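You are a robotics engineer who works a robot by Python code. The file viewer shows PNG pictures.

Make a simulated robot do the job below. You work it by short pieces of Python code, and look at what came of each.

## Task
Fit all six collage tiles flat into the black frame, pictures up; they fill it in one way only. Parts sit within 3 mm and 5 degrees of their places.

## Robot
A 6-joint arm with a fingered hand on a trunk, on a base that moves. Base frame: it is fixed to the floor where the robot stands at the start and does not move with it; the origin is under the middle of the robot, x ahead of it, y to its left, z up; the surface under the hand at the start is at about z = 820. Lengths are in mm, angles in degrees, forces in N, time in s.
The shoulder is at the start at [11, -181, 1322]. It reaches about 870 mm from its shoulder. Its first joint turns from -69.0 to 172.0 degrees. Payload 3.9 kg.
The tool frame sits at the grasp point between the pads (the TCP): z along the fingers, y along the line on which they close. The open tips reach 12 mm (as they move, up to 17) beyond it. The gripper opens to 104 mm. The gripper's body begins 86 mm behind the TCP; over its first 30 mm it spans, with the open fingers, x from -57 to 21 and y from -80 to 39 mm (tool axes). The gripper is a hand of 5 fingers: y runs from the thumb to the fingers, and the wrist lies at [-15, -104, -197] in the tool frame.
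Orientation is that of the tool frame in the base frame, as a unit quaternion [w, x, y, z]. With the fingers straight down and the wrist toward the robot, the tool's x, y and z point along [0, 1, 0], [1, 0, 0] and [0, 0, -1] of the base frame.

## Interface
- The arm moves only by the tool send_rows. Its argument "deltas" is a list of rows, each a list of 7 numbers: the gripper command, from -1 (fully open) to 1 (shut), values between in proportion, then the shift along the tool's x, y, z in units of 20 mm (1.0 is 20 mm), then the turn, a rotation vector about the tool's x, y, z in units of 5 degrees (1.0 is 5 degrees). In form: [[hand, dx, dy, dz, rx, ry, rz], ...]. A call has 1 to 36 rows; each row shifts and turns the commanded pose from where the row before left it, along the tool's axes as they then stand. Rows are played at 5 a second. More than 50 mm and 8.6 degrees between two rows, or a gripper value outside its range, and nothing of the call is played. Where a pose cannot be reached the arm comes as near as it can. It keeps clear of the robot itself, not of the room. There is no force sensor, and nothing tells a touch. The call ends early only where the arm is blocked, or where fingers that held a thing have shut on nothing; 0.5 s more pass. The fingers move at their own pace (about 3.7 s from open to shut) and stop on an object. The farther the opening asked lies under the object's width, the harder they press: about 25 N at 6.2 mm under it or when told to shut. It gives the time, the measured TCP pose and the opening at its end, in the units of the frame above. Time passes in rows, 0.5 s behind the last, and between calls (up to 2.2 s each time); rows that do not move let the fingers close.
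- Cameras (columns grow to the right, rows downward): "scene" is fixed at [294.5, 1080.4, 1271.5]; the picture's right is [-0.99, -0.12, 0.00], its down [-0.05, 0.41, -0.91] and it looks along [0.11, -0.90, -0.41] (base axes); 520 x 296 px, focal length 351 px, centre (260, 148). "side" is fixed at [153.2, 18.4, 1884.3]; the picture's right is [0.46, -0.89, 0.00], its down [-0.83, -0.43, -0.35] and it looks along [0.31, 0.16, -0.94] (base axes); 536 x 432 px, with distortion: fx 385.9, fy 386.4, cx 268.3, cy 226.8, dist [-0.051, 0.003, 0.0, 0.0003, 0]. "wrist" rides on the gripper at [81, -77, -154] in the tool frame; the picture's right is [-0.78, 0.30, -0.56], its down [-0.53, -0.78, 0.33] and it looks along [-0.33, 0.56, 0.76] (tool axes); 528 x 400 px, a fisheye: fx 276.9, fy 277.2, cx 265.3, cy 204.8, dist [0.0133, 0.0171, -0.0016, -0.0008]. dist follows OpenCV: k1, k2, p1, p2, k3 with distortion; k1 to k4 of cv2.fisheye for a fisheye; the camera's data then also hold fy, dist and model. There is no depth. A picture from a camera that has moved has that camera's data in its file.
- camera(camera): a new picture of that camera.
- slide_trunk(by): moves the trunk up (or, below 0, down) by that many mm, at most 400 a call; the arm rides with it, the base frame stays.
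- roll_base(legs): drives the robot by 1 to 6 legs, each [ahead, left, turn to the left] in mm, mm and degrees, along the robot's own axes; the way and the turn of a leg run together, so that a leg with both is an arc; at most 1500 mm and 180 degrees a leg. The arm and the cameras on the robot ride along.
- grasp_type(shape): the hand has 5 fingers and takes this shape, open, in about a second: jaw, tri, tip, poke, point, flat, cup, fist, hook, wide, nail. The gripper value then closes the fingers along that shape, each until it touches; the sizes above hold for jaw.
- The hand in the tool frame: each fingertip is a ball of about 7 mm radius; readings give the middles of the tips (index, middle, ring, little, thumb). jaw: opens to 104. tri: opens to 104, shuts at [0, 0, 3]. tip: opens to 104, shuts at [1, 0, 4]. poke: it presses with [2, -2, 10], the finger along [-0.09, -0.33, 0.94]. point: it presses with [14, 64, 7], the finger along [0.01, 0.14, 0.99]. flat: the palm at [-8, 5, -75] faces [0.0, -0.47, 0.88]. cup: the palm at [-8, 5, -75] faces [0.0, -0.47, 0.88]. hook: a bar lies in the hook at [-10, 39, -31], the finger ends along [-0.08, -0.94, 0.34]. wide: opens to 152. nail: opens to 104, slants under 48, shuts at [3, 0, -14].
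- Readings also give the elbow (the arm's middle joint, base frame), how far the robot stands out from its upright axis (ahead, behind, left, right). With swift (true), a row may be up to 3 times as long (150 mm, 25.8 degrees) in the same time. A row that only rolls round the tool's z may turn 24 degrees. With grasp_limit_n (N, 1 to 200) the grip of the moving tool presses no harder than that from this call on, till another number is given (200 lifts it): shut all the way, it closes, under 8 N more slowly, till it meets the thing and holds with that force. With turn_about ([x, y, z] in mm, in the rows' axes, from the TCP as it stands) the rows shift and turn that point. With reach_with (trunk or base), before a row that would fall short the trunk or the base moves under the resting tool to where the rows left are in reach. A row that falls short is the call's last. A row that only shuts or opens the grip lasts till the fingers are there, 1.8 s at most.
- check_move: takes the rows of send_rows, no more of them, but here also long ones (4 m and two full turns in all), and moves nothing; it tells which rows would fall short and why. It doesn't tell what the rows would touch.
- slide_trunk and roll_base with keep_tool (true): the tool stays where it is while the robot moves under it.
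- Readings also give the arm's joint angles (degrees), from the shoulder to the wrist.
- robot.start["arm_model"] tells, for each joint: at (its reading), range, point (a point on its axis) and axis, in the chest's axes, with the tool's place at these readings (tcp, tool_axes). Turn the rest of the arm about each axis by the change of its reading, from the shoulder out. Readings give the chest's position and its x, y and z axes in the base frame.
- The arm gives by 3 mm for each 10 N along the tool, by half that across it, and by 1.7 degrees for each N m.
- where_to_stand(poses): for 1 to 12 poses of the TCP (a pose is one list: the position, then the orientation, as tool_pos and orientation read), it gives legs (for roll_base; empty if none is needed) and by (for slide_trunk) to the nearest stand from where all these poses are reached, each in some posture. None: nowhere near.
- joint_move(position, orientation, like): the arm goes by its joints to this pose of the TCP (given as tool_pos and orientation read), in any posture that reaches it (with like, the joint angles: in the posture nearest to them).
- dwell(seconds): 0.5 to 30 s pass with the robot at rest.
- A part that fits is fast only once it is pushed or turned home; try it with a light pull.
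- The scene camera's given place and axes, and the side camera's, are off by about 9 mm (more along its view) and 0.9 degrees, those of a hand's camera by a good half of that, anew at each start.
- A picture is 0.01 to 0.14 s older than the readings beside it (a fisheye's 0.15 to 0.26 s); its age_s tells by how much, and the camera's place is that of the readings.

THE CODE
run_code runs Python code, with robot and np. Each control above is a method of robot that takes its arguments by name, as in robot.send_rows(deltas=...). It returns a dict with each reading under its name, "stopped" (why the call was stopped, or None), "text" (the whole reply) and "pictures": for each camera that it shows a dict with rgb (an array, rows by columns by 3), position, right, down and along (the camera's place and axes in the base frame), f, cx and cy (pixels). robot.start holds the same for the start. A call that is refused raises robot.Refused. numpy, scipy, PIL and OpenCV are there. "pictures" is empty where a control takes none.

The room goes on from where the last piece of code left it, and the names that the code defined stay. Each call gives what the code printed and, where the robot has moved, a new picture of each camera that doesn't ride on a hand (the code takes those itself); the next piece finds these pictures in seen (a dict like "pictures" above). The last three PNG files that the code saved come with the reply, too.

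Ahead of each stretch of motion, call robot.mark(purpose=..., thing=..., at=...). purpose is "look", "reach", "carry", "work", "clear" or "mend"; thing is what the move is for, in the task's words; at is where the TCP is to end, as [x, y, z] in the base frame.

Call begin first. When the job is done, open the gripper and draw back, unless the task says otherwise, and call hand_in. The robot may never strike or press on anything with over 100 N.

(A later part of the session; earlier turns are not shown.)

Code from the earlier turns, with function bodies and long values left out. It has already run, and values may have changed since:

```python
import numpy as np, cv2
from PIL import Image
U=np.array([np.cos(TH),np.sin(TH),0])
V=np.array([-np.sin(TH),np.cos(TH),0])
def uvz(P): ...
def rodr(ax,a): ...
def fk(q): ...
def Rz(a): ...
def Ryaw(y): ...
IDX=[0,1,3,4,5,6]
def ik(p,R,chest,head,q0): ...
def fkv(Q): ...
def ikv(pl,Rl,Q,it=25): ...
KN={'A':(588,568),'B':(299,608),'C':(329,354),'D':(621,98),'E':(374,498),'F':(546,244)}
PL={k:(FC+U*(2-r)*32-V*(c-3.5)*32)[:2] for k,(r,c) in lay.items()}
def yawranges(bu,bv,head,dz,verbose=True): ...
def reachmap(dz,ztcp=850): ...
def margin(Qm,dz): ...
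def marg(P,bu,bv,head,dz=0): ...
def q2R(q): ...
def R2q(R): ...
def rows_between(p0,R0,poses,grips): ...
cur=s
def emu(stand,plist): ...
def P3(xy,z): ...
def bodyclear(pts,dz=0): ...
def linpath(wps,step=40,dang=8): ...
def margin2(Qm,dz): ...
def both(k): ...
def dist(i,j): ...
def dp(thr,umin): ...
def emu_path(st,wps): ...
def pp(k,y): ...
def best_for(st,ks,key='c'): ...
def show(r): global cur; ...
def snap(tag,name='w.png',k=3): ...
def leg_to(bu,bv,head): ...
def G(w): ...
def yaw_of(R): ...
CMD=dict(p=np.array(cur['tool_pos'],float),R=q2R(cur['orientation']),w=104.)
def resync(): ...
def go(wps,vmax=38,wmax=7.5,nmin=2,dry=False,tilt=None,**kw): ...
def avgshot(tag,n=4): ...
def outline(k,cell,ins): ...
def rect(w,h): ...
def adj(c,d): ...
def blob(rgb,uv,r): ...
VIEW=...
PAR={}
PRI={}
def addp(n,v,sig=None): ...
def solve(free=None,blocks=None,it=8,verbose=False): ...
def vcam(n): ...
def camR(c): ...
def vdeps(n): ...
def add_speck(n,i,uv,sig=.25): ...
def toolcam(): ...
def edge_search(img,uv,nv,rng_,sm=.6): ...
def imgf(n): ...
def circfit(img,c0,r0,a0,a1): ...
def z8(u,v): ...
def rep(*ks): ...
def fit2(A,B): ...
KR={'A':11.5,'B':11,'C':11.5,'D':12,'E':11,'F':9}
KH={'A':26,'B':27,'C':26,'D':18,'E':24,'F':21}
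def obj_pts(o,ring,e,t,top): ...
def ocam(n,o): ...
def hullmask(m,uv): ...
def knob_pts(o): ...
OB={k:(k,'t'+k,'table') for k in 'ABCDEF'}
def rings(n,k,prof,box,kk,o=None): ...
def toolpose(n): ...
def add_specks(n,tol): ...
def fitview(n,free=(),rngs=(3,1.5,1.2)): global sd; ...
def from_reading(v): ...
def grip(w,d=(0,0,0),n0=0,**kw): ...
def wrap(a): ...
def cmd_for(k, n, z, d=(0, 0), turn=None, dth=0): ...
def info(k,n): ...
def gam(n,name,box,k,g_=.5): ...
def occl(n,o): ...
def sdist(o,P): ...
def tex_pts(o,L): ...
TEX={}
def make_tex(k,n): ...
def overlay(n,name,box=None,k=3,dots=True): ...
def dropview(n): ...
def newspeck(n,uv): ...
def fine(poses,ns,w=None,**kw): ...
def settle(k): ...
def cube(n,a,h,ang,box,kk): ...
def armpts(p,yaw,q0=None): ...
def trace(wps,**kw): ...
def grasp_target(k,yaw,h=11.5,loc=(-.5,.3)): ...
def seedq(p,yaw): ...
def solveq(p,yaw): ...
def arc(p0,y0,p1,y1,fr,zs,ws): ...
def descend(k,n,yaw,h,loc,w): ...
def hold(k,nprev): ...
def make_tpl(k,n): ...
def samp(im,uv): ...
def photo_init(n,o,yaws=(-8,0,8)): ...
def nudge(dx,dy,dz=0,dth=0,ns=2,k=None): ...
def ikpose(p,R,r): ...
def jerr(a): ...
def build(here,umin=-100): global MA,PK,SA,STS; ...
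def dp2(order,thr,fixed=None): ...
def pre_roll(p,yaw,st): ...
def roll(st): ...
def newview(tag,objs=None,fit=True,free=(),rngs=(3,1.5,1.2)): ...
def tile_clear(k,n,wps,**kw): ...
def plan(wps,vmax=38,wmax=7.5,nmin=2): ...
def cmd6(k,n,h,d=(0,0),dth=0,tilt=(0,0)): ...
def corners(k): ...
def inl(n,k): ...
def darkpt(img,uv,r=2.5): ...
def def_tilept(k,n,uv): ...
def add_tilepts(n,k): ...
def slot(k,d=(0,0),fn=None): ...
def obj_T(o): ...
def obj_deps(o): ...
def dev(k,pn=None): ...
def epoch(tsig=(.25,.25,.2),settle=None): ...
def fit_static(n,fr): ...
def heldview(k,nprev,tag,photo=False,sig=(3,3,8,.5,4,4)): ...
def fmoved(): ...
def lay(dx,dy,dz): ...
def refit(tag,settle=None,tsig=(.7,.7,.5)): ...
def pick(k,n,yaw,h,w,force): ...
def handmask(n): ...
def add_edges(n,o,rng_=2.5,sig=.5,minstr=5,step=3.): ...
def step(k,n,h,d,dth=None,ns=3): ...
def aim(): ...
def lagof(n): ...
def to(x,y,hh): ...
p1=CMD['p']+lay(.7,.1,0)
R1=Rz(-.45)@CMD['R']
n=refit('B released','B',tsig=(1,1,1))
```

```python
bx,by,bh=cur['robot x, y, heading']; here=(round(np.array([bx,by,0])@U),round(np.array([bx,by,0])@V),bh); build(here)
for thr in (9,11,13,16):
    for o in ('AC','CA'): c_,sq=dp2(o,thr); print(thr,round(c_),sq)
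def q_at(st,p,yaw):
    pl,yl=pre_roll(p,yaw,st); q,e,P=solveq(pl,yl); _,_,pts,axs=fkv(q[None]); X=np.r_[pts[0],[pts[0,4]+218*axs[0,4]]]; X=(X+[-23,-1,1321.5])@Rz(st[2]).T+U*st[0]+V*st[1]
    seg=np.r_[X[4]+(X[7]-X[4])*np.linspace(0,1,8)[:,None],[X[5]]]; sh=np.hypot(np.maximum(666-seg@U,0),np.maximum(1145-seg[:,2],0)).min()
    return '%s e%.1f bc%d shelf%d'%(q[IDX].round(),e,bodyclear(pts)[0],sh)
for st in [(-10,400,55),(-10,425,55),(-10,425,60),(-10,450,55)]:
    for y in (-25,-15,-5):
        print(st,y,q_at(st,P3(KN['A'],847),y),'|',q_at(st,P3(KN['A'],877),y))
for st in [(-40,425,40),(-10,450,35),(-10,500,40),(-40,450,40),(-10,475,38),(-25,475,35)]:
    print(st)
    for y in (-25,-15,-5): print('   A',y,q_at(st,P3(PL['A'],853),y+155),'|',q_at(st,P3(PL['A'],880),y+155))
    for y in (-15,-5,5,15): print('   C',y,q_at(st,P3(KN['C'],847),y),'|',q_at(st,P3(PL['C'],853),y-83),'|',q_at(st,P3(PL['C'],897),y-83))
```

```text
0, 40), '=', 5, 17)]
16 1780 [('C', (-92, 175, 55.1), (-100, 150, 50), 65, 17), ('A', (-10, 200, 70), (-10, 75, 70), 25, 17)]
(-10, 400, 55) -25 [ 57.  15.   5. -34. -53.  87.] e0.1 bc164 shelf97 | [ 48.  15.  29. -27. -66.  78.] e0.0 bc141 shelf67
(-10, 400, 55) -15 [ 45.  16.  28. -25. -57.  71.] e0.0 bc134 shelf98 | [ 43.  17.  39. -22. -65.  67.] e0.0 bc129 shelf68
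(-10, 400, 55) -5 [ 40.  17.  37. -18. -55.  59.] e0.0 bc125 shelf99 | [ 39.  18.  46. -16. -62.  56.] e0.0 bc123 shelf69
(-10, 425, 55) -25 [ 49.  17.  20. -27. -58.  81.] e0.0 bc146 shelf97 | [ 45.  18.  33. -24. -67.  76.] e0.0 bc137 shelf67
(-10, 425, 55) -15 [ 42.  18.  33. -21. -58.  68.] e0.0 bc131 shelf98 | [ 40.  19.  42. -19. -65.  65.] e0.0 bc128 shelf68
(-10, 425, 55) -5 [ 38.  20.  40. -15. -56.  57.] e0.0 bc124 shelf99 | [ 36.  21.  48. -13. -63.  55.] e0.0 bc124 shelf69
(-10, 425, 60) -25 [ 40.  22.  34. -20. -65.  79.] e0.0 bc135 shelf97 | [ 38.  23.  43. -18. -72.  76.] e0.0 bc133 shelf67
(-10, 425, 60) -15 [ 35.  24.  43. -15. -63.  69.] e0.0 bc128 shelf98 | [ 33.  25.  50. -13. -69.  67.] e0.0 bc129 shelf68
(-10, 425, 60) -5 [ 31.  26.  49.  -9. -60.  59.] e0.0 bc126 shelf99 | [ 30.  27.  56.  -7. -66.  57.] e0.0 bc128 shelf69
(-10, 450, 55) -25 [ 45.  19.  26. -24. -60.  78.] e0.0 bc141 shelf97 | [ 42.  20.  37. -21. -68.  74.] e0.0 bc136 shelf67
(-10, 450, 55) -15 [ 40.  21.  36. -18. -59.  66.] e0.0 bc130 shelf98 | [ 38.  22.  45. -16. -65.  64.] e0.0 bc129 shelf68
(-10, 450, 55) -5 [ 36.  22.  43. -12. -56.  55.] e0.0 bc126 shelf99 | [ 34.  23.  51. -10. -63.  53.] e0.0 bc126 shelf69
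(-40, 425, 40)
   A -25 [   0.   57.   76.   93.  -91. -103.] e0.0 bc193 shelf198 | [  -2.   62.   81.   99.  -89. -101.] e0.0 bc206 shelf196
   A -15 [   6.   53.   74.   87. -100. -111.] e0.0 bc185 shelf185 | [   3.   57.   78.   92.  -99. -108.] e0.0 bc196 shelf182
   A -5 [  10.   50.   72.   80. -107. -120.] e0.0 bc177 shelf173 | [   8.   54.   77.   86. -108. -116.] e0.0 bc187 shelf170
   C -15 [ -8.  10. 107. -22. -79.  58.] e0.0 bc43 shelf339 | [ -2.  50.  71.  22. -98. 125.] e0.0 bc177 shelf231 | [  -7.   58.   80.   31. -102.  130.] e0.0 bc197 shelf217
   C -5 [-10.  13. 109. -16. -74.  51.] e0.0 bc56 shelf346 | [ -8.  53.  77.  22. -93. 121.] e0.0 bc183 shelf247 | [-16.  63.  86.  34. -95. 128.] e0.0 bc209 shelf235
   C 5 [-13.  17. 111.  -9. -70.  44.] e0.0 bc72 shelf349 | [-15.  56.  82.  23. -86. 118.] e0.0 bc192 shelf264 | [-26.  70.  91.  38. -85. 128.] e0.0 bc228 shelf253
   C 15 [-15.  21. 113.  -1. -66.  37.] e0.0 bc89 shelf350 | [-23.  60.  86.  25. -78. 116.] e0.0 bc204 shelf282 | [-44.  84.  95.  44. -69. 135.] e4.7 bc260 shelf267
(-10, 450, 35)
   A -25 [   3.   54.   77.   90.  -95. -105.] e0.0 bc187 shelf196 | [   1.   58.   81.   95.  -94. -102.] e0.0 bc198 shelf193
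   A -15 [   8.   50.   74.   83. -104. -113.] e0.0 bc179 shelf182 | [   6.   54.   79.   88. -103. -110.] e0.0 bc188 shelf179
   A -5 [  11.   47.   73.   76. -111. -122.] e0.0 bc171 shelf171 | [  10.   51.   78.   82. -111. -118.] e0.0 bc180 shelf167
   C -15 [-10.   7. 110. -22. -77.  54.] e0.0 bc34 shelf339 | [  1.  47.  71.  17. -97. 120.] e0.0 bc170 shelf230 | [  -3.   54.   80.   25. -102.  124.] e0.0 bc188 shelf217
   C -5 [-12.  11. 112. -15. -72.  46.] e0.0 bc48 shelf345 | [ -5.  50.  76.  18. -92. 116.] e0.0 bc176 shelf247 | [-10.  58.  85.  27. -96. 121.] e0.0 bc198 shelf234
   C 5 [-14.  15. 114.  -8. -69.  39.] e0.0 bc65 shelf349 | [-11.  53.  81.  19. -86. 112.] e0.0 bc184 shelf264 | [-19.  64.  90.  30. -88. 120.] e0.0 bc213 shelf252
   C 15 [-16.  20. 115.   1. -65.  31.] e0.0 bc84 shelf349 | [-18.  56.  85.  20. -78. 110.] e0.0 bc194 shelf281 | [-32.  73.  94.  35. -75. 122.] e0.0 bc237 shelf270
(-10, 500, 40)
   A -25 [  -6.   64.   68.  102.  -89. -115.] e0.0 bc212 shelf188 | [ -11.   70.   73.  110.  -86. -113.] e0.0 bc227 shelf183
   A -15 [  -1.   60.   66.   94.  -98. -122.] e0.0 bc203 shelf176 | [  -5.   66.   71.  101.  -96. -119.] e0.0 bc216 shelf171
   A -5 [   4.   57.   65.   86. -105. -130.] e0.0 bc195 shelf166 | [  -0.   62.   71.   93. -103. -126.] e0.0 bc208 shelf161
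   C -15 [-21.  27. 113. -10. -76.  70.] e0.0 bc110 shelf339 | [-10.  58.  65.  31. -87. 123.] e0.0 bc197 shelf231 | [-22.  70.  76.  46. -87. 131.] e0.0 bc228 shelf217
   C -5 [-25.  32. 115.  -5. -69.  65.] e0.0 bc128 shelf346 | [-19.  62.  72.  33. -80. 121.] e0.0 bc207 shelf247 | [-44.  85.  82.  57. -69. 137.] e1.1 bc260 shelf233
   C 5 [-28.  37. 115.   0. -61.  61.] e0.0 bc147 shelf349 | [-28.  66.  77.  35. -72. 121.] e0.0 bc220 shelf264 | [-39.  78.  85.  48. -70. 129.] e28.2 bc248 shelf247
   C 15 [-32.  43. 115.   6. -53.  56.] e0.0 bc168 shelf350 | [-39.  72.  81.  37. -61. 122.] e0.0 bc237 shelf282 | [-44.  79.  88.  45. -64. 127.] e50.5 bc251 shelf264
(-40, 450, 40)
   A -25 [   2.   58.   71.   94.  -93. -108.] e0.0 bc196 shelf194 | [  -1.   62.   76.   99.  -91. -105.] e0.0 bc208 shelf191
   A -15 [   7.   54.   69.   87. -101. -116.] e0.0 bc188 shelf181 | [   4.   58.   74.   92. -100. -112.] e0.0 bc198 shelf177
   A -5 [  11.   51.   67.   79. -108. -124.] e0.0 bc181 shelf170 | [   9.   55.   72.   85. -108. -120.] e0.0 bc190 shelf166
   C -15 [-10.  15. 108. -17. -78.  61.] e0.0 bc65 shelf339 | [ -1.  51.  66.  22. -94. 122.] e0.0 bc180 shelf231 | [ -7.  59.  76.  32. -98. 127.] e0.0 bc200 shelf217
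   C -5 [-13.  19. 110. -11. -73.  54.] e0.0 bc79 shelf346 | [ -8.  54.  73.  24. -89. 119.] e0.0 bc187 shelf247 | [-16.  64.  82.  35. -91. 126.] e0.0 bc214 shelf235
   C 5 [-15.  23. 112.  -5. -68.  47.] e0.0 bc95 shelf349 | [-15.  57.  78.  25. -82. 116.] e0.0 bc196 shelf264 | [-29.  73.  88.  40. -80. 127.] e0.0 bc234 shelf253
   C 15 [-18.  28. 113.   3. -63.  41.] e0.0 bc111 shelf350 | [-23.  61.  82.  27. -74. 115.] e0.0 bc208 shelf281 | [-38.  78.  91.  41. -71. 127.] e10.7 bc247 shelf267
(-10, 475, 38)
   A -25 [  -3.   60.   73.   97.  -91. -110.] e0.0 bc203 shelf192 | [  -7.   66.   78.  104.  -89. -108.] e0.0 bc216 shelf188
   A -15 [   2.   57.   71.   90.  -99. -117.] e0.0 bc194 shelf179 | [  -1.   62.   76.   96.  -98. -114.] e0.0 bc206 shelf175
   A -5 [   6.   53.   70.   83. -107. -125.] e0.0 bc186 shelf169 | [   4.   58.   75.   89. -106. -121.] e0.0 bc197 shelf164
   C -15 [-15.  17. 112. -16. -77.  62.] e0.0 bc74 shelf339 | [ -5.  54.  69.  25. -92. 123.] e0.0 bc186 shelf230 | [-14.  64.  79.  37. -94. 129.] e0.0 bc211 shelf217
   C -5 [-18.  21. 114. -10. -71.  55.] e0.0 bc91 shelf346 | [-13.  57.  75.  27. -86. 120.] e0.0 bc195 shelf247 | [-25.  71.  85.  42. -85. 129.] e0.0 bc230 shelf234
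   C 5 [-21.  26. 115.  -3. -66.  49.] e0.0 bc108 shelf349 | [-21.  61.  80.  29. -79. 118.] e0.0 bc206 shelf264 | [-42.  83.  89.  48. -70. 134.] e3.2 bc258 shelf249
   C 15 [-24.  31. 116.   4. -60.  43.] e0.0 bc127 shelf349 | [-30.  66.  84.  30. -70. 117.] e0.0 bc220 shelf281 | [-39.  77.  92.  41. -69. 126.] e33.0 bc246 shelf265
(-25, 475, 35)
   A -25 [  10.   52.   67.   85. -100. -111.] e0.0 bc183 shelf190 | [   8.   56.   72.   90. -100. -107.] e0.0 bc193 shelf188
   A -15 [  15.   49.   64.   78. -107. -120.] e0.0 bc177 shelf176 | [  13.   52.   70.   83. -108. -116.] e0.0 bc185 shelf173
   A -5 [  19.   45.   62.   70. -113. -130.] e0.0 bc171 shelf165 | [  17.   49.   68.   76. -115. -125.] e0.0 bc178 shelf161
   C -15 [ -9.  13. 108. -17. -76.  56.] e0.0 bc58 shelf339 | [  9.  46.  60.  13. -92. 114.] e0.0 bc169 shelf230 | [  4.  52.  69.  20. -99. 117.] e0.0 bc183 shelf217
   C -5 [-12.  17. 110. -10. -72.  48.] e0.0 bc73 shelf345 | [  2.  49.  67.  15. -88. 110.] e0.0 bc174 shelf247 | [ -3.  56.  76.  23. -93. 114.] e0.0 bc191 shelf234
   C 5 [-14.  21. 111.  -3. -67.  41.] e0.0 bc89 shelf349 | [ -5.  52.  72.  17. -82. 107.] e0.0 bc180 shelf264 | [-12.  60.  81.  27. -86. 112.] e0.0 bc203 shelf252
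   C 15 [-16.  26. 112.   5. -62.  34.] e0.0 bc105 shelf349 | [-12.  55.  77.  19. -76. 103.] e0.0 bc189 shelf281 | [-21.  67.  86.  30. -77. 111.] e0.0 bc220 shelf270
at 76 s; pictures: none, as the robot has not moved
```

```python
st3=(-18,440,59); yA=-20
tg=grasp_target('A',yA,12); pt,yt=pre_roll(P3(tg-U*105+V*10,888),yA,st3); p0=CMD['p'].copy(); y0=yaw_of(CMD['R']); print(uvz(pt),yt)
wps=[(p0+[0,0,22],y0,37)]+arc(p0+[0,0,40],y0,pt,yt,[.07,.25,.5,.75],[888,892,892,890],[37,38,42,46])+[(pt,yt,48)]
trace(wps,wmax=8.3); go(wps,wmax=8.3,dry=True)
```

```text
[559.4  34.5 888. ] -23.9
[442.  96. 865. 149.  37.] [   6.   56.    0.   72.   90.  -97. -108.] 0.0 elbow [ 222. -162. 1139.] wrist [ 527. -127. 1062.] fore [ 523.  -75. 1097.]
[444. 107. 883. 145.  37.] [   4.   58.    0.   75.   94.  -94. -102.] 0.0 elbow [ 222. -172. 1151.] wrist [ 527. -124. 1080.] fore [ 520.  -72. 1116.]
[449. 125. 888. 137.  37.] [  4.  59.   0.  77.  95. -89. -94.] 0.0 elbow [ 222. -173. 1153.] wrist [ 526. -117. 1085.] fore [ 518.  -67. 1122.]
[455. 143. 890. 129.  37.] [  4.  58.   0.  78.  95. -84. -86.] 0.0 elbow [ 222. -172. 1151.] wrist [ 526. -110. 1087.] fore [ 516.  -60. 1124.]
[463. 161. 891. 121.  37.] [  5.  58.   0.  79.  93. -80. -78.] 0.0 elbow [ 222. -170. 1148.] wrist [ 525. -102. 1088.] fore [ 514.  -52. 1124.]
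[472. 176. 892. 113.  38.] [  5.  57.   0.  80.  91. -75. -70.] 0.0 elbow [ 221. -166. 1144.] wrist [ 524.  -94. 1089.] fore [ 512.  -43. 1124.]
[480. 190. 892. 105.  38.] [  5.  56.   0.  82.  88. -70. -62.] 0.0 elbow [ 219. -164. 1139.] wrist [ 522.  -86. 1089.] fore [ 507.  -34. 1122.]
[490. 202. 892.  97.  39.] [  5.  54.   0.  83.  83. -67. -53.] 0.0 elbow [ 218. -160. 1133.] wrist [ 520.  -77. 1089.] fore [ 504.  -25. 1119.]
[500. 214. 892.  89.  39.] [  6.  52.   0.  83.  77. -64. -44.] 0.0 elbow [ 217. -152. 1125.] wrist [ 520.  -67. 1089.] fore [ 501.  -13. 1116.]
[511. 225. 892.  81.  40.] [  7.  50.   0.  83.  70. -61. -35.] 0.0 elbow [ 216. -143. 1116.] wrist [ 519.  -57. 1089.] fore [ 499.   -1. 1111.]
[520. 233. 892.  73.  41.] [  8.  48.   0.  84.  63. -59. -26.] 0.0 elbow [ 215. -134. 1107.] wrist [ 518.  -46. 1089.] fore [ 496.   11. 1106.]
[528. 237. 892.  65.  42.] [  8.  46.   0.  84.  55. -58. -16.] 0.0 elbow [ 212. -126. 1099.] wrist [ 514.  -37. 1089.] fore [ 492.   21. 1100.]
[534. 238. 892.  57.  43.] [  8.  45.   0.  85.  48. -57.  -6.] 0.0 elbow [ 208. -121. 1092.] wrist [ 509.  -28. 1089.] fore [ 486.   30. 1094.]
[540. 238. 892.  49.  43.] [  8.  43.   0.  85.  40. -58.   4.] 0.0 elbow [ 205. -113. 1085.] wrist [ 505.  -19. 1089.] fore [ 482.   40. 1087.]
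[545. 239. 891.  41.  44.] [  9.  40.   0.  85.  32. -59.  13.] 0.0 elbow [ 203. -102. 1077.] wrist [ 502.   -8. 1088.] fore [ 480.   51. 1081.]
[550. 239. 891.  33.  45.] [ 10.  38.   0.  84.  24. -60.  22.] 0.0 elbow [ 202.  -90. 1070.] wrist [ 500.    5. 1088.] fore [ 479.   62. 1075.]
[552. 239. 890.  25.  46.] [ 11.  35.   0.  83.  17. -63.  30.] 0.0 elbow [ 201.  -77. 1064.] wrist [ 498.   18. 1087.] fore [ 478.   75. 1070.]
[553. 239. 890.  17.  46.] [ 13.  33.   0.  82.  10. -66.  38.] 0.0 elbow [ 200.  -63. 1058.] wrist [ 496.   32. 1087.] fore [ 478.   89. 1065.]
[550. 238. 890.   9.  47.] [ 13.  31.   0.  82.   4. -69.  46.] 0.0 elbow [ 199.  -51. 1053.] wrist [ 492.   46. 1087.] fore [ 476.  101. 1061.]
[545. 235. 889.   1.  47.] [ 14.  29.   0.  81.  -1. -73.  53.] 0.0 elbow [ 197.  -40. 1048.] wrist [ 488.   60. 1086.] fore [ 473.  114. 1058.]
[538. 230. 889.  -7.  47.] [ 15.  27.   0.  81.  -6. -77.  60.] 0.0 elbow [ 194.  -30. 1044.] wrist [ 484.   72. 1086.] fore [ 469.  125. 1055.]
[528. 225. 888. -15.  48.] [ 15.  25.   0.  82.  -9. -82.  67.] 0.0 elbow [ 191.  -22. 1041.] wrist [ 478.   84. 1086.] fore [ 465.  136. 1053.]
[521. 221. 888. -20.  48.] [ 15.  24.   0.  82. -12. -85.  71.] 0.0 elbow [ 189.  -17. 1039.] wrist [ 475.   91. 1085.] fore [ 462.  142. 1052.]
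[517. 219. 888. -23.  48.] [ 15.  24.   0.  82. -13. -87.  73.] 0.0 elbow [ 188.  -14. 1038.] wrist [ 474.   94. 1085.] fore [ 461.  145. 1051.]
[516. 218. 888. -24.  48.] [ 15.  24.   0.  82. -13. -88.  74.] 0.0 elbow [ 187.  -13. 1037.] wrist [ 473.   95. 1085.] fore [ 460.  146. 1051.]
25 rows; every row is in reach
[[441.7  96.1 865.1 148.9  37. ]
 [444.1 106.7 883.  144.5  37. ]
 [449.  125.1 888.1 136.5  37. ]
 [455.5 143.  889.9 128.5  37.1]
 [463.2 160.5 891.1 120.5  37.3]
 [471.5 176.5 891.8 112.5  37.7]
 [480.  189.7 892.  104.6  38.1]
 [489.6 202.  892.   96.6  38.6]
 [500.1 214.  892.   88.6  39.3]
 [510.7 224.7 892.   80.6  40.1]
 [520.4 232.7 892.   72.6  41. ]
 [528.3 237.  892.   64.6  41.8]
 [534.3 237.9 891.9  56.6  42.6]
 [540.1 238.5 891.7  48.6  43.4]
 [545.4 239.  891.2  40.6  44.2]
 [549.6 239.3 890.7  32.6  45. ]
 [552.2 239.5 890.3  24.6  45.6]
 [552.6 239.4 889.9  16.6  46.2]
 [550.2 237.8 889.5   8.6  46.6]
 [545.2 234.5 889.1   0.6  47.1]
 [537.8 230.  888.8  -7.4  47.4]
 [528.3 224.6 888.4 -15.3  47.8]
 [521.4 221.  888.2 -20.4  47.9]
 [517.5 219.  888.  -23.   48. ]
 [516.2 218.3 888.  -23.9  48. ]]
at 76 s; pictures: scene, side
```

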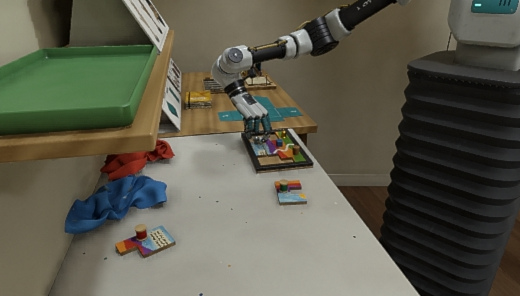

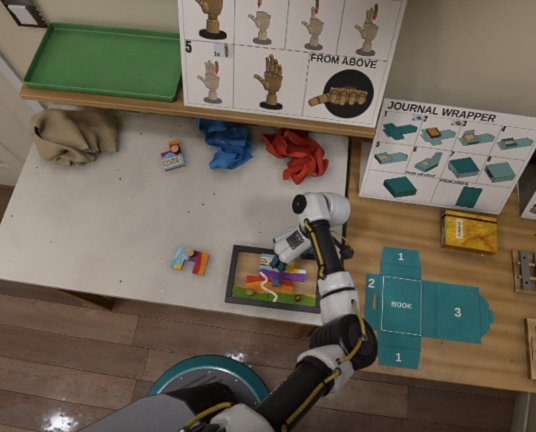

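```python
pt,yt=pre_roll(P3(tg-U*105+V*10,888),20,st3)
wps=[(p0+[0,0,24],y0,37),(P3(p0+(pt-p0)*.1,888),y0+(yt-y0)*.1,37),(pt,yt,48)]
q=None; Q=[]
for x in plan(wps,wmax=8.3): q,e,P=armpts(x[:3],x[3],q); Q.append(np.r_[q[IDX],e])
Q=np.array(Q); print(Q.min(0).round(),Q.max(0).round())
robot.mark(purpose='reach',thing='text collage tile with the red spool',at=[float(a) for a in tg.round()])
if Q[:,1].max()<70 and Q[:,-1].max()<.5:
    r=go(wps,wmax=8.3)
    if r and not r['stopped']: r=roll(st3)
```

```text
[ -18.   36.   72.   11.  -97. -108.    0.] [  6.  70.  99. 104. -39.  45.   0.]
t 80.3 pos [512.8, 217.5, 892.3] yaw 16.01 zaxis [ 0.0052  0.0036 -1.    ] w 47.3 stopped None base [-144.7, 134.1, 55.1] q [2.0, 36.3, 0.0, 95.3, 10.4, -68.6, 45.9] chestz 1321.3
20 rows; cmd [516.16 218.31 888.  ] err [-3.36 -0.81  4.3 ]
t 82.8 pos [487.7, 534.9, 892.2] yaw 19.79 zaxis [ 0.0067  0.0026 -1.    ] w 47.5 stopped None base [-165.5, 406.4, 59.0] q [2.0, 36.2, 0.0, 95.4, 10.3, -68.6, 45.8] chestz 1321.8
stand [-21.1 438.3] 59.0 cmd-read [ 0.4  0.5 -4.2]
at 83 s; pictures: scene, side
```

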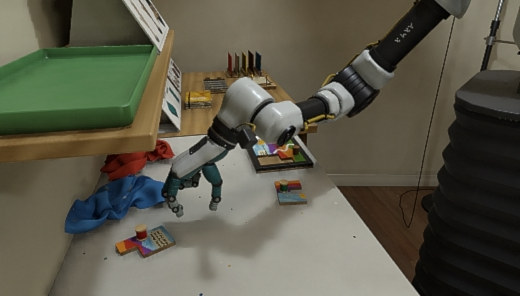

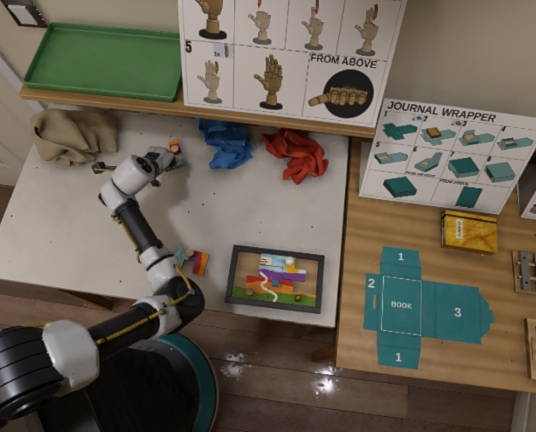

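```python
n=newview('A way',rngs=(5,3,1.5,1.2)); overlay(n,'a.png',None,3)
```

```text
w48 A way specks 9 {'A': (91, 0.16)}
  vis tool [487.67 533.38 892.25] yaw 19.72 tilt [0.38 0.28] | vis-cmd [-0.43 -1.98  4.25] -0.28 | vis-read [-0.03 -1.52  0.05]
vw48 [ 0.05 -1.56  0.11  0.03  0.02 -0.03] +- [0.31 0.39 0.28 0.08 0.08 0.04]
at 83 s; pictures: a.png
```

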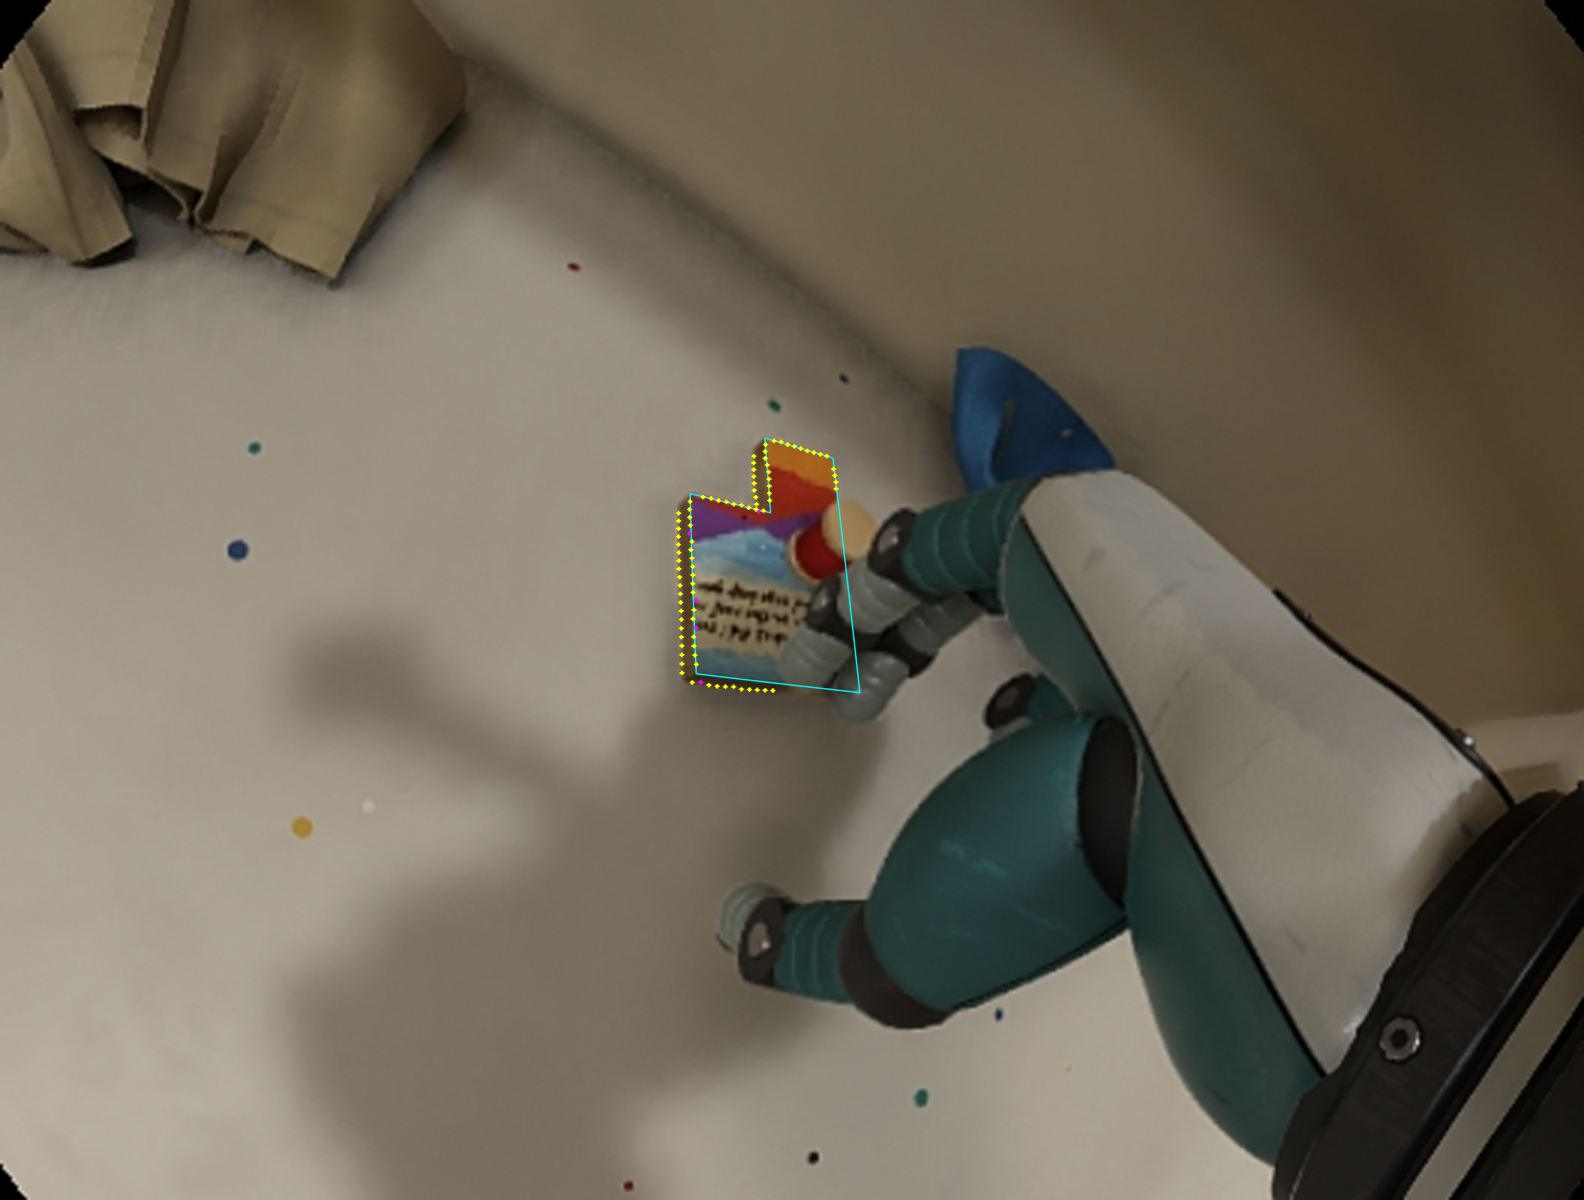

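```python
fitview(n,['tA'],(1.5,1.2))
a,_=aim(); print(a-CMD['p']); CMD['p']=a.copy()
tg=grasp_target('A',yA,12); p0=CMD['p'].copy()
wps=[(P3(p0+(tg-p0)*.6,881),-4,48),(P3(tg,877),yA,48)]
trace(wps,vmax=30)
r=go(wps,vmax=30)
n=newview('A hover',rngs=(4,2,1.2)); fitview(n,['tA'],(1.5,1.2)); lagof(n); overlay(n,'a.png',None,3)
Image.fromarray(np.vstack([rings(a,'A',[(11,0),(11,3),(11,23),(11,26)],25,10) for a in (n,'w48')])).save('b.png')
```

```text
w48 A way specks 9 {'A': (91, 0.15)}
  vis tool [487.66 533.44 892.22] yaw 19.72 tilt [0.38 0.26] | vis-cmd [-0.45 -1.92  4.22] -0.28 | vis-read [-0.04 -1.46  0.02]
vw48 [ 0.03 -1.46  0.07  0.02  0.02 -0.03] +- [0.31 0.4  0.29 0.08 0.08 0.04]
tA [592.89 562.94 135.63] +- [0.07 0.08 0.11]
[-0.44859797 -1.48298729  4.25555556]
[494. 536. 891.  17.  48.] [  4.  35.   0.  92.   9. -69.  46.] 0.0 elbow [ 263.  189. 1055.] wrist [ 539.  330. 1088.] fore [ 514.  381. 1062.]
[508. 540. 888.  12.  48.] [  8.  33.   0.  87.   6. -70.  49.] 0.0 elbow [ 271.  209. 1052.] wrist [ 552.  338. 1085.] fore [ 530.  391. 1058.]
[525. 544. 885.   6.  48.] [ 13.  31.   0.  81.   2. -71.  52.] 0.0 elbow [ 283.  234. 1052.] wrist [ 570.  349. 1082.] fore [ 551.  402. 1054.]
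[541. 549. 882.  -0.  48.] [ 18.  29.   0.  74.  -3. -71.  56.] 0.0 elbow [ 297.  258. 1056.] wrist [ 589.  359. 1079.] fore [ 573.  412. 1050.]
[558. 554. 880.  -7.  48.] [ 24.  27.   0.  65.  -7. -71.  60.] 0.0 elbow [ 313.  283. 1065.] wrist [ 610.  370. 1077.] fore [ 596.  422. 1046.]
[575. 558. 878. -13.  48.] [ 30.  25.   0.  55. -11. -70.  64.] 0.0 elbow [ 330.  307. 1079.] wrist [ 632.  379. 1076.] fore [ 619.  431. 1042.]
[585. 561. 878. -17.  48.] [ 35.  25.   0.  48. -14. -69.  68.] 0.0 elbow [ 343.  324. 1092.] wrist [ 646.  385. 1075.] fore [ 634.  436. 1039.]
[591. 563. 877. -19.  48.] [ 38.  24.   0.  43. -15. -68.  70.] 0.0 elbow [ 351.  332. 1101.] wrist [ 653.  388. 1074.] fore [ 642.  438. 1038.]
[593. 564. 877. -20.  48.] [ 39.  24.   0.  42. -16. -67.  70.] 0.0 elbow [ 353.  335. 1104.] wrist [ 656.  389. 1074.] fore [ 644.  439. 1038.]
t 85.6 pos [593.9, 561.9, 878.0] yaw -20.36 zaxis [ 0.0094  0.0041 -0.9999] w 47.5 stopped None base [-165.5, 406.4, 58.9] q [37.3, 24.2, 0.0, 44.5, -15.9, -68.4, 70.8] chestz 1321.9
9 rows; cmd [592.78 563.52 877.  ] err [ 1.12 -1.62  1.  ]
w49 A hover specks 5 {'A': (50, 0.14)}
  vis tool [594.87 563.68 876.75] yaw -20.32 tilt [0.46 0.45] | vis-cmd [ 2.09  0.17 -0.25] -0.32 | vis-read [ 0.97  1.78 -1.25]
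vw49 [ 1.55  1.85 -1.12  0.02  0.12 -0.15] +- [0.53 0.36 0.3  0.09 0.13 0.05]
w49 A hover specks 5 {'A': (50, 0.15)}
  vis tool [594.87 563.67 876.76] yaw -20.32 tilt [0.46 0.45] | vis-cmd [ 2.09  0.15 -0.24] -0.32 | vis-read [ 0.97  1.77 -1.24]
vw49 [ 1.55  1.83 -1.1   0.02  0.12 -0.15] +- [0.53 0.37 0.3  0.09 0.13 0.05]
tA [592.89 562.93 135.61] +- [0.06 0.06 0.09]
  lag (layout) [ 0.19  1.88 -1.16]
at 86 s; pictures: scene, side, a.png, b.png
```

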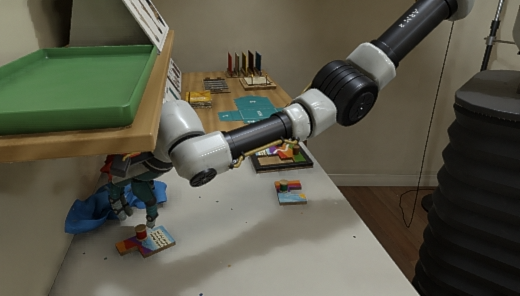

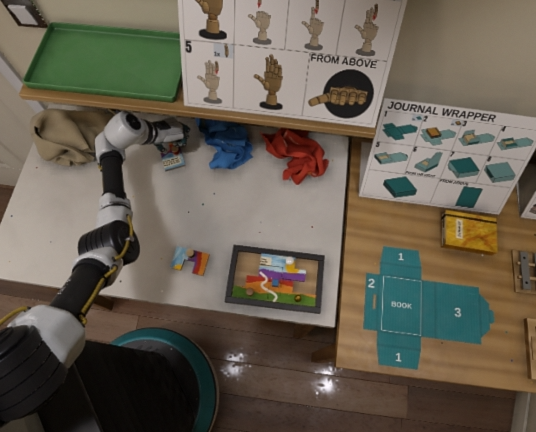

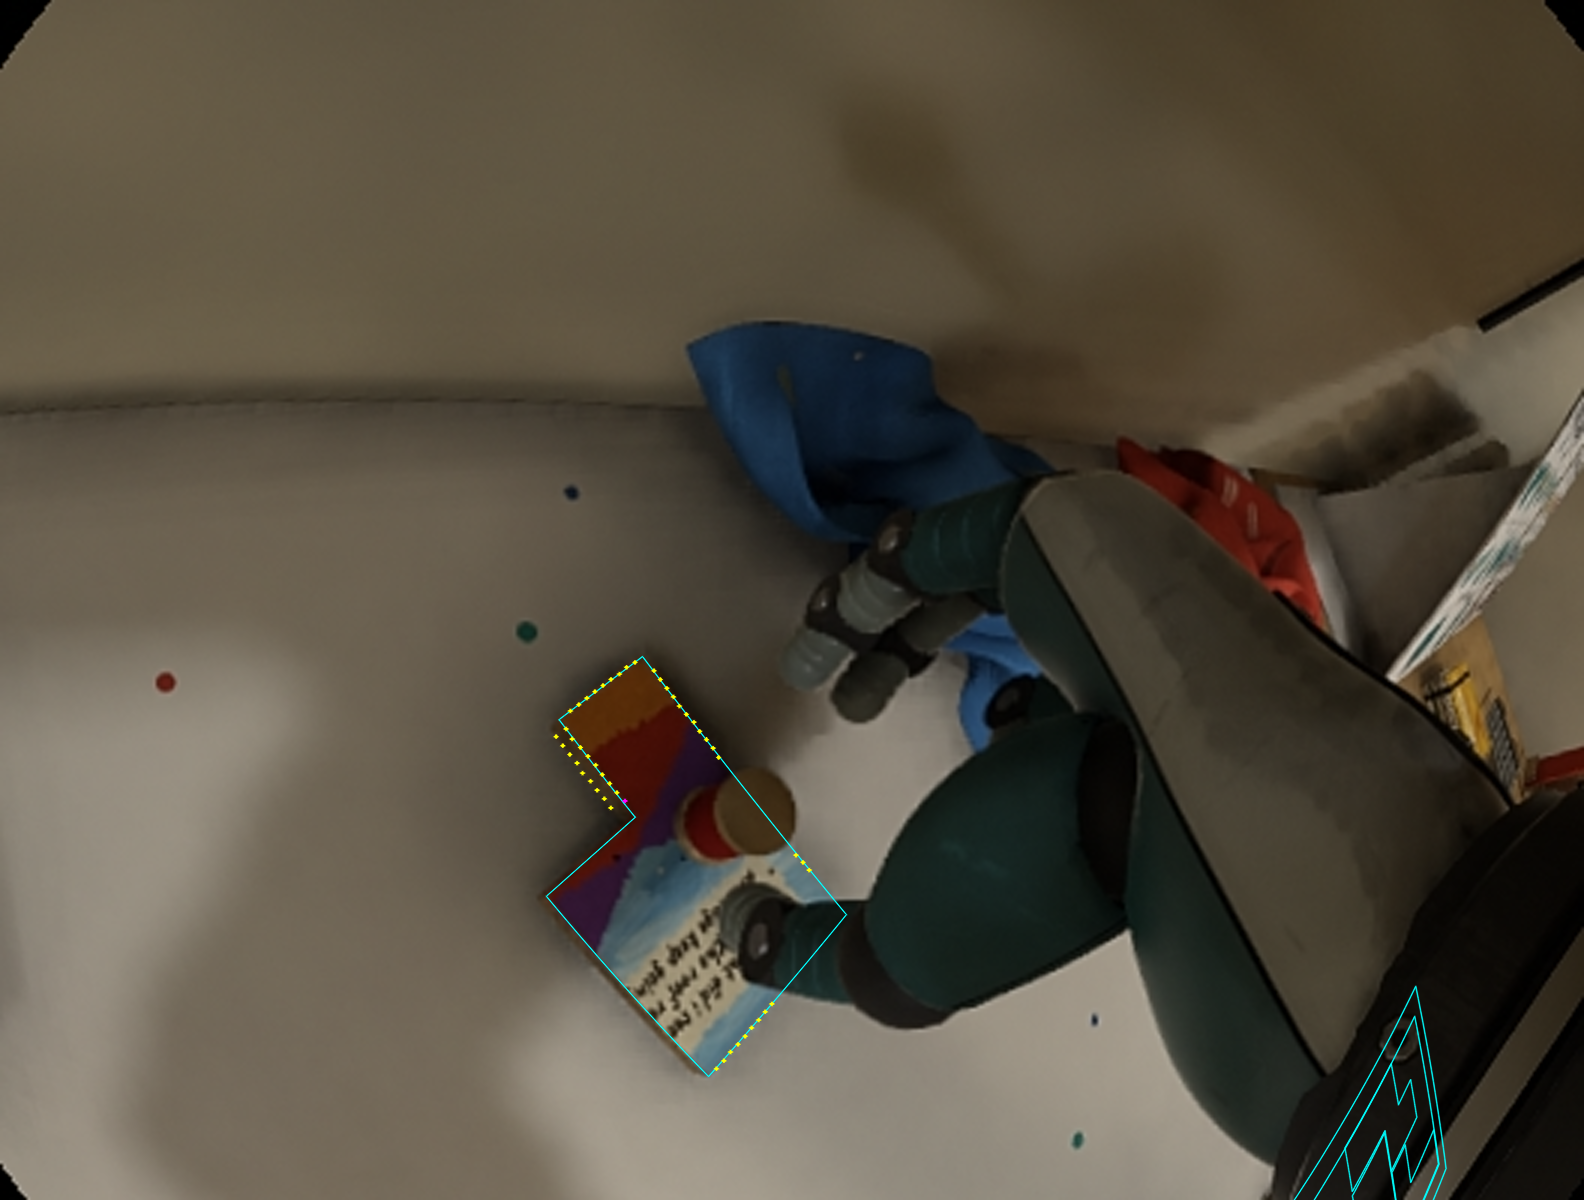

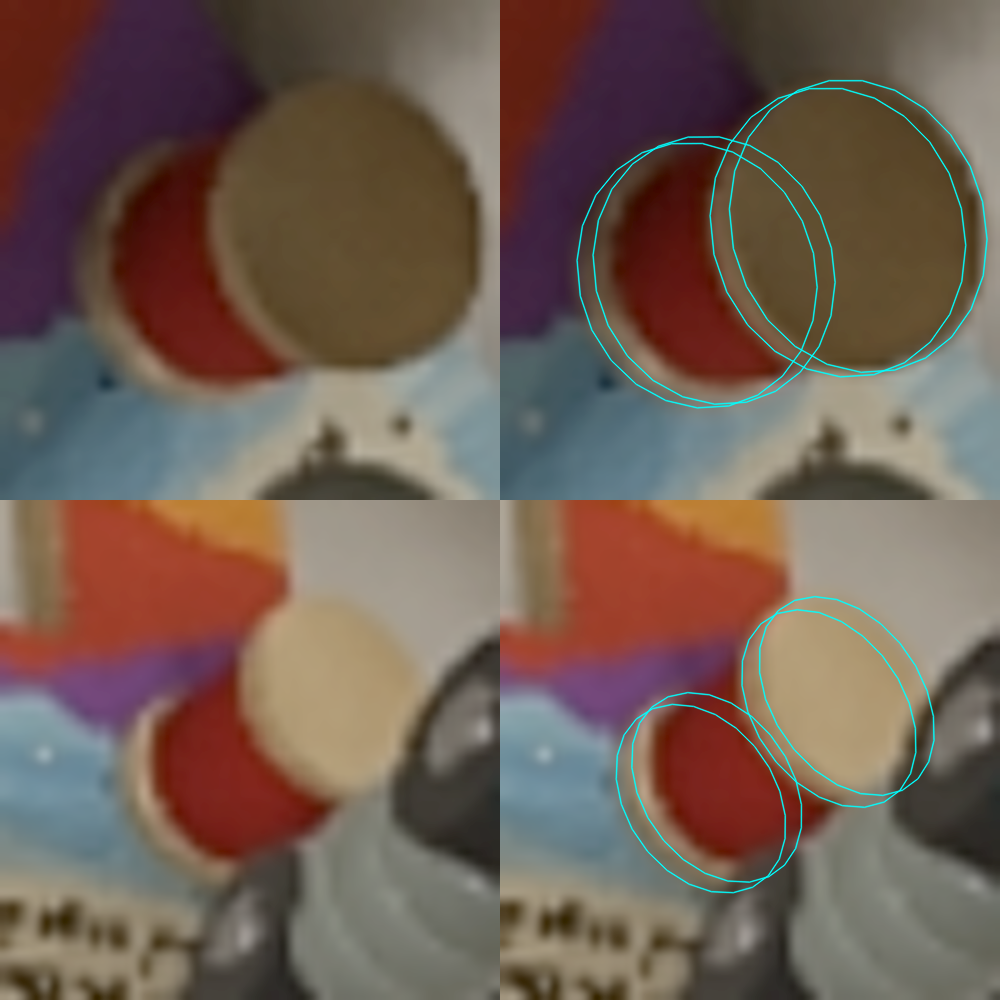

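```python
KR['A']=KR['C']=11;KH['A']=KH['C']=25.5
make_tex('A','w48'); L1,D1=TEX['A']; m1=L1[:,1]<8; make_tex('A',n); L2,D2=TEX['A']; m2=np.arange(len(L2))<130
TEX['A']=(np.r_[L1[m1],L2[m2]],np.r_[D1[m1],D2[m2]]); print(m1.sum()); make_tpl('A','w48')
def descend(k,n,yaw,h,loc,w):
    l=lagof(n); p,R=toolpose(n); cp,cR=VIEW[n]['cmd']; tg=grasp_target(k,yaw,h,loc)+(cp-p)+.6*l
    return go([(P3(tg,(tg[2]+cp[2])/2),yaw,(w+CMD['w'])/2),(tg,yaw,w)],vmax=16)
n=pick('A',n,yA,13.5,37,18); overlay(n,'a.png',(130,160,350,390),6)
```

```text
tex A 260
tex A 260
85
  lag (layout) [ 0.19  1.88 -1.16]
t 87.1 pos [593.9, 562.3, 848.6] yaw -20.20 zaxis [ 0.0038  0.0051 -1.    ] w 37.2 stopped None base [-165.5, 406.4, 58.9] q [38.8, 23.1, 0.0, 36.4, -18.1, -62.3, 73.3] chestz 1321.9
5 rows; cmd [591.9  563.06 846.65] err [ 2.   -0.76  1.95]
w50 A at specks 4 {'A': (84, 0.14)}
  vis tool [592.97 562.55 847.4 ] yaw -20.29 tilt [0.29 0.33] | vis-cmd [ 1.08 -0.5   0.75] -0.29 | vis-read [-0.93  0.25 -1.2 ]
vw50 [-0.56  0.03 -0.94  0.08  0.15  0.02] +- [0.38 0.32 0.27 0.1  0.11 0.05]
knob in tool [ 0.2  -0.25 17.5 ]
t 89.3 pos [593.4, 560.8, 846.7] yaw -20.20 zaxis [ 0.0066  0.0046 -1.    ] w 9.7 stopped None base [-165.5, 406.4, 58.9] q [38.6, 23.0, 0.0, 36.6, -18.1, -62.2, 73.4] chestz 1321.9
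[[9.8, 9.1, 4.2], [-8.8, 9.8, 2.2], [-24.5, -6.5, -63.1], [-35.5, -5.5, -68.1], [-0.1, -16.4, 3.6]]
w51 grip A specks 4 {'A': (86, 0.12)}
  vis tool [592.38 562.31 846.68] yaw -20.35 tilt [0.26 0.37] | vis-cmd [ 0.6  -0.94  0.23] -0.35 | vis-read [-1.02  1.51 -0.02]
vw51 [-0.69  1.35  0.18  0.08  0.08 -0.06] +- [0.45 0.45 0.37 0.12 0.13 0.06]
hA45 [591.12 562.62 136.01 821.2    0.52   0.09] +- [0.16 0.17 0.12 0.25 0.36 0.26]
  tile A dev [-254.97  336.97 -154.21] above table 0.11 | in tool [-0.34 -1.34 25.47] yaw 156.36 normal [-0.02  0.38]
at 89 s; pictures: scene, side, a.png
```

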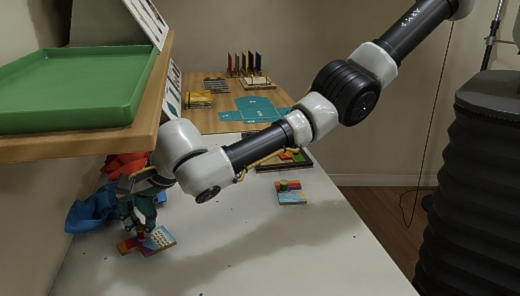

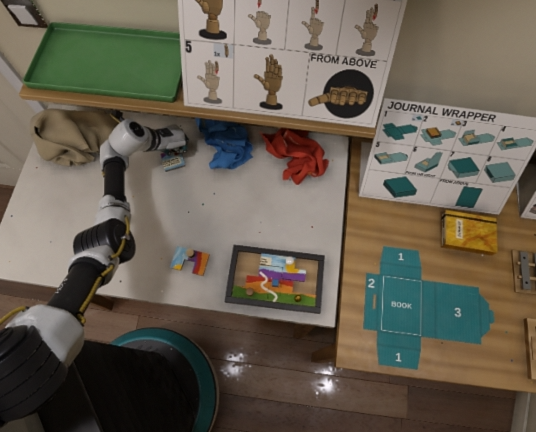

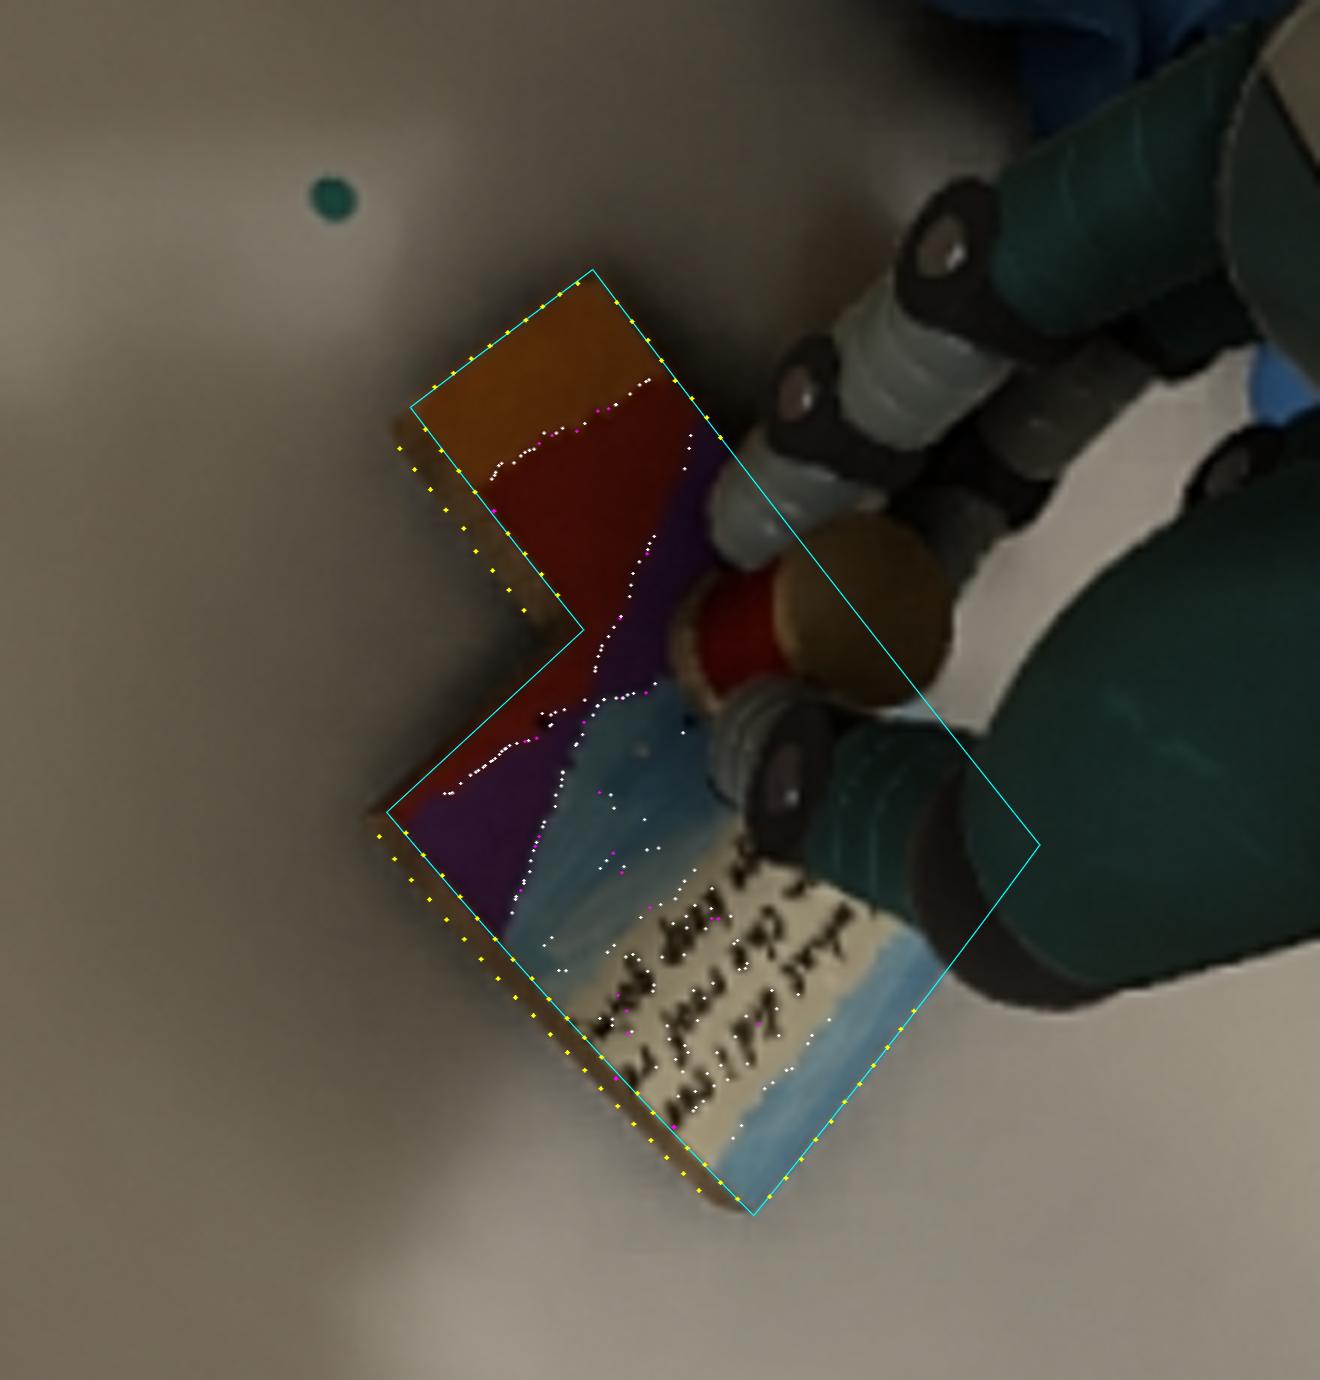

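```python
print(OB, n)
print(cmd_for('A',n,PAR['zt'][0]+26,(0,-.4)))
```

```text
{'A': ('A', 'hA45', 'free'), 'B': ('B', 'dB44', 'frame', 'fr44'), 'C': ('C', 'tC', 'table'), 'D': ('D', 'dD44', 'frame', 'fr44'), 'E': ('E', 'dE44', 'frame', 'fr44'), 'F': ('F', 'dF44', 'frame', 'fr44'), 'fr': ('fr', 'fr44', 'table')} w51
(array([361.0571286 , 208.53123735, 872.33789498]), np.float64(134.21045324841407))
at 89 s; pictures: none, as the robot has not moved
```

```python
from PIL import Image
for c,nm in (('side','a.png'),('scene','b.png'),('wrist','c.png')):
    im=robot.camera(camera=c)['pictures'][c]['rgb']; Image.fromarray(im).resize((im.shape[1]*2,im.shape[0]*2),Image.LANCZOS).save(nm)
```

```text
at 89 s; pictures: a.png, b.png, c.png
```

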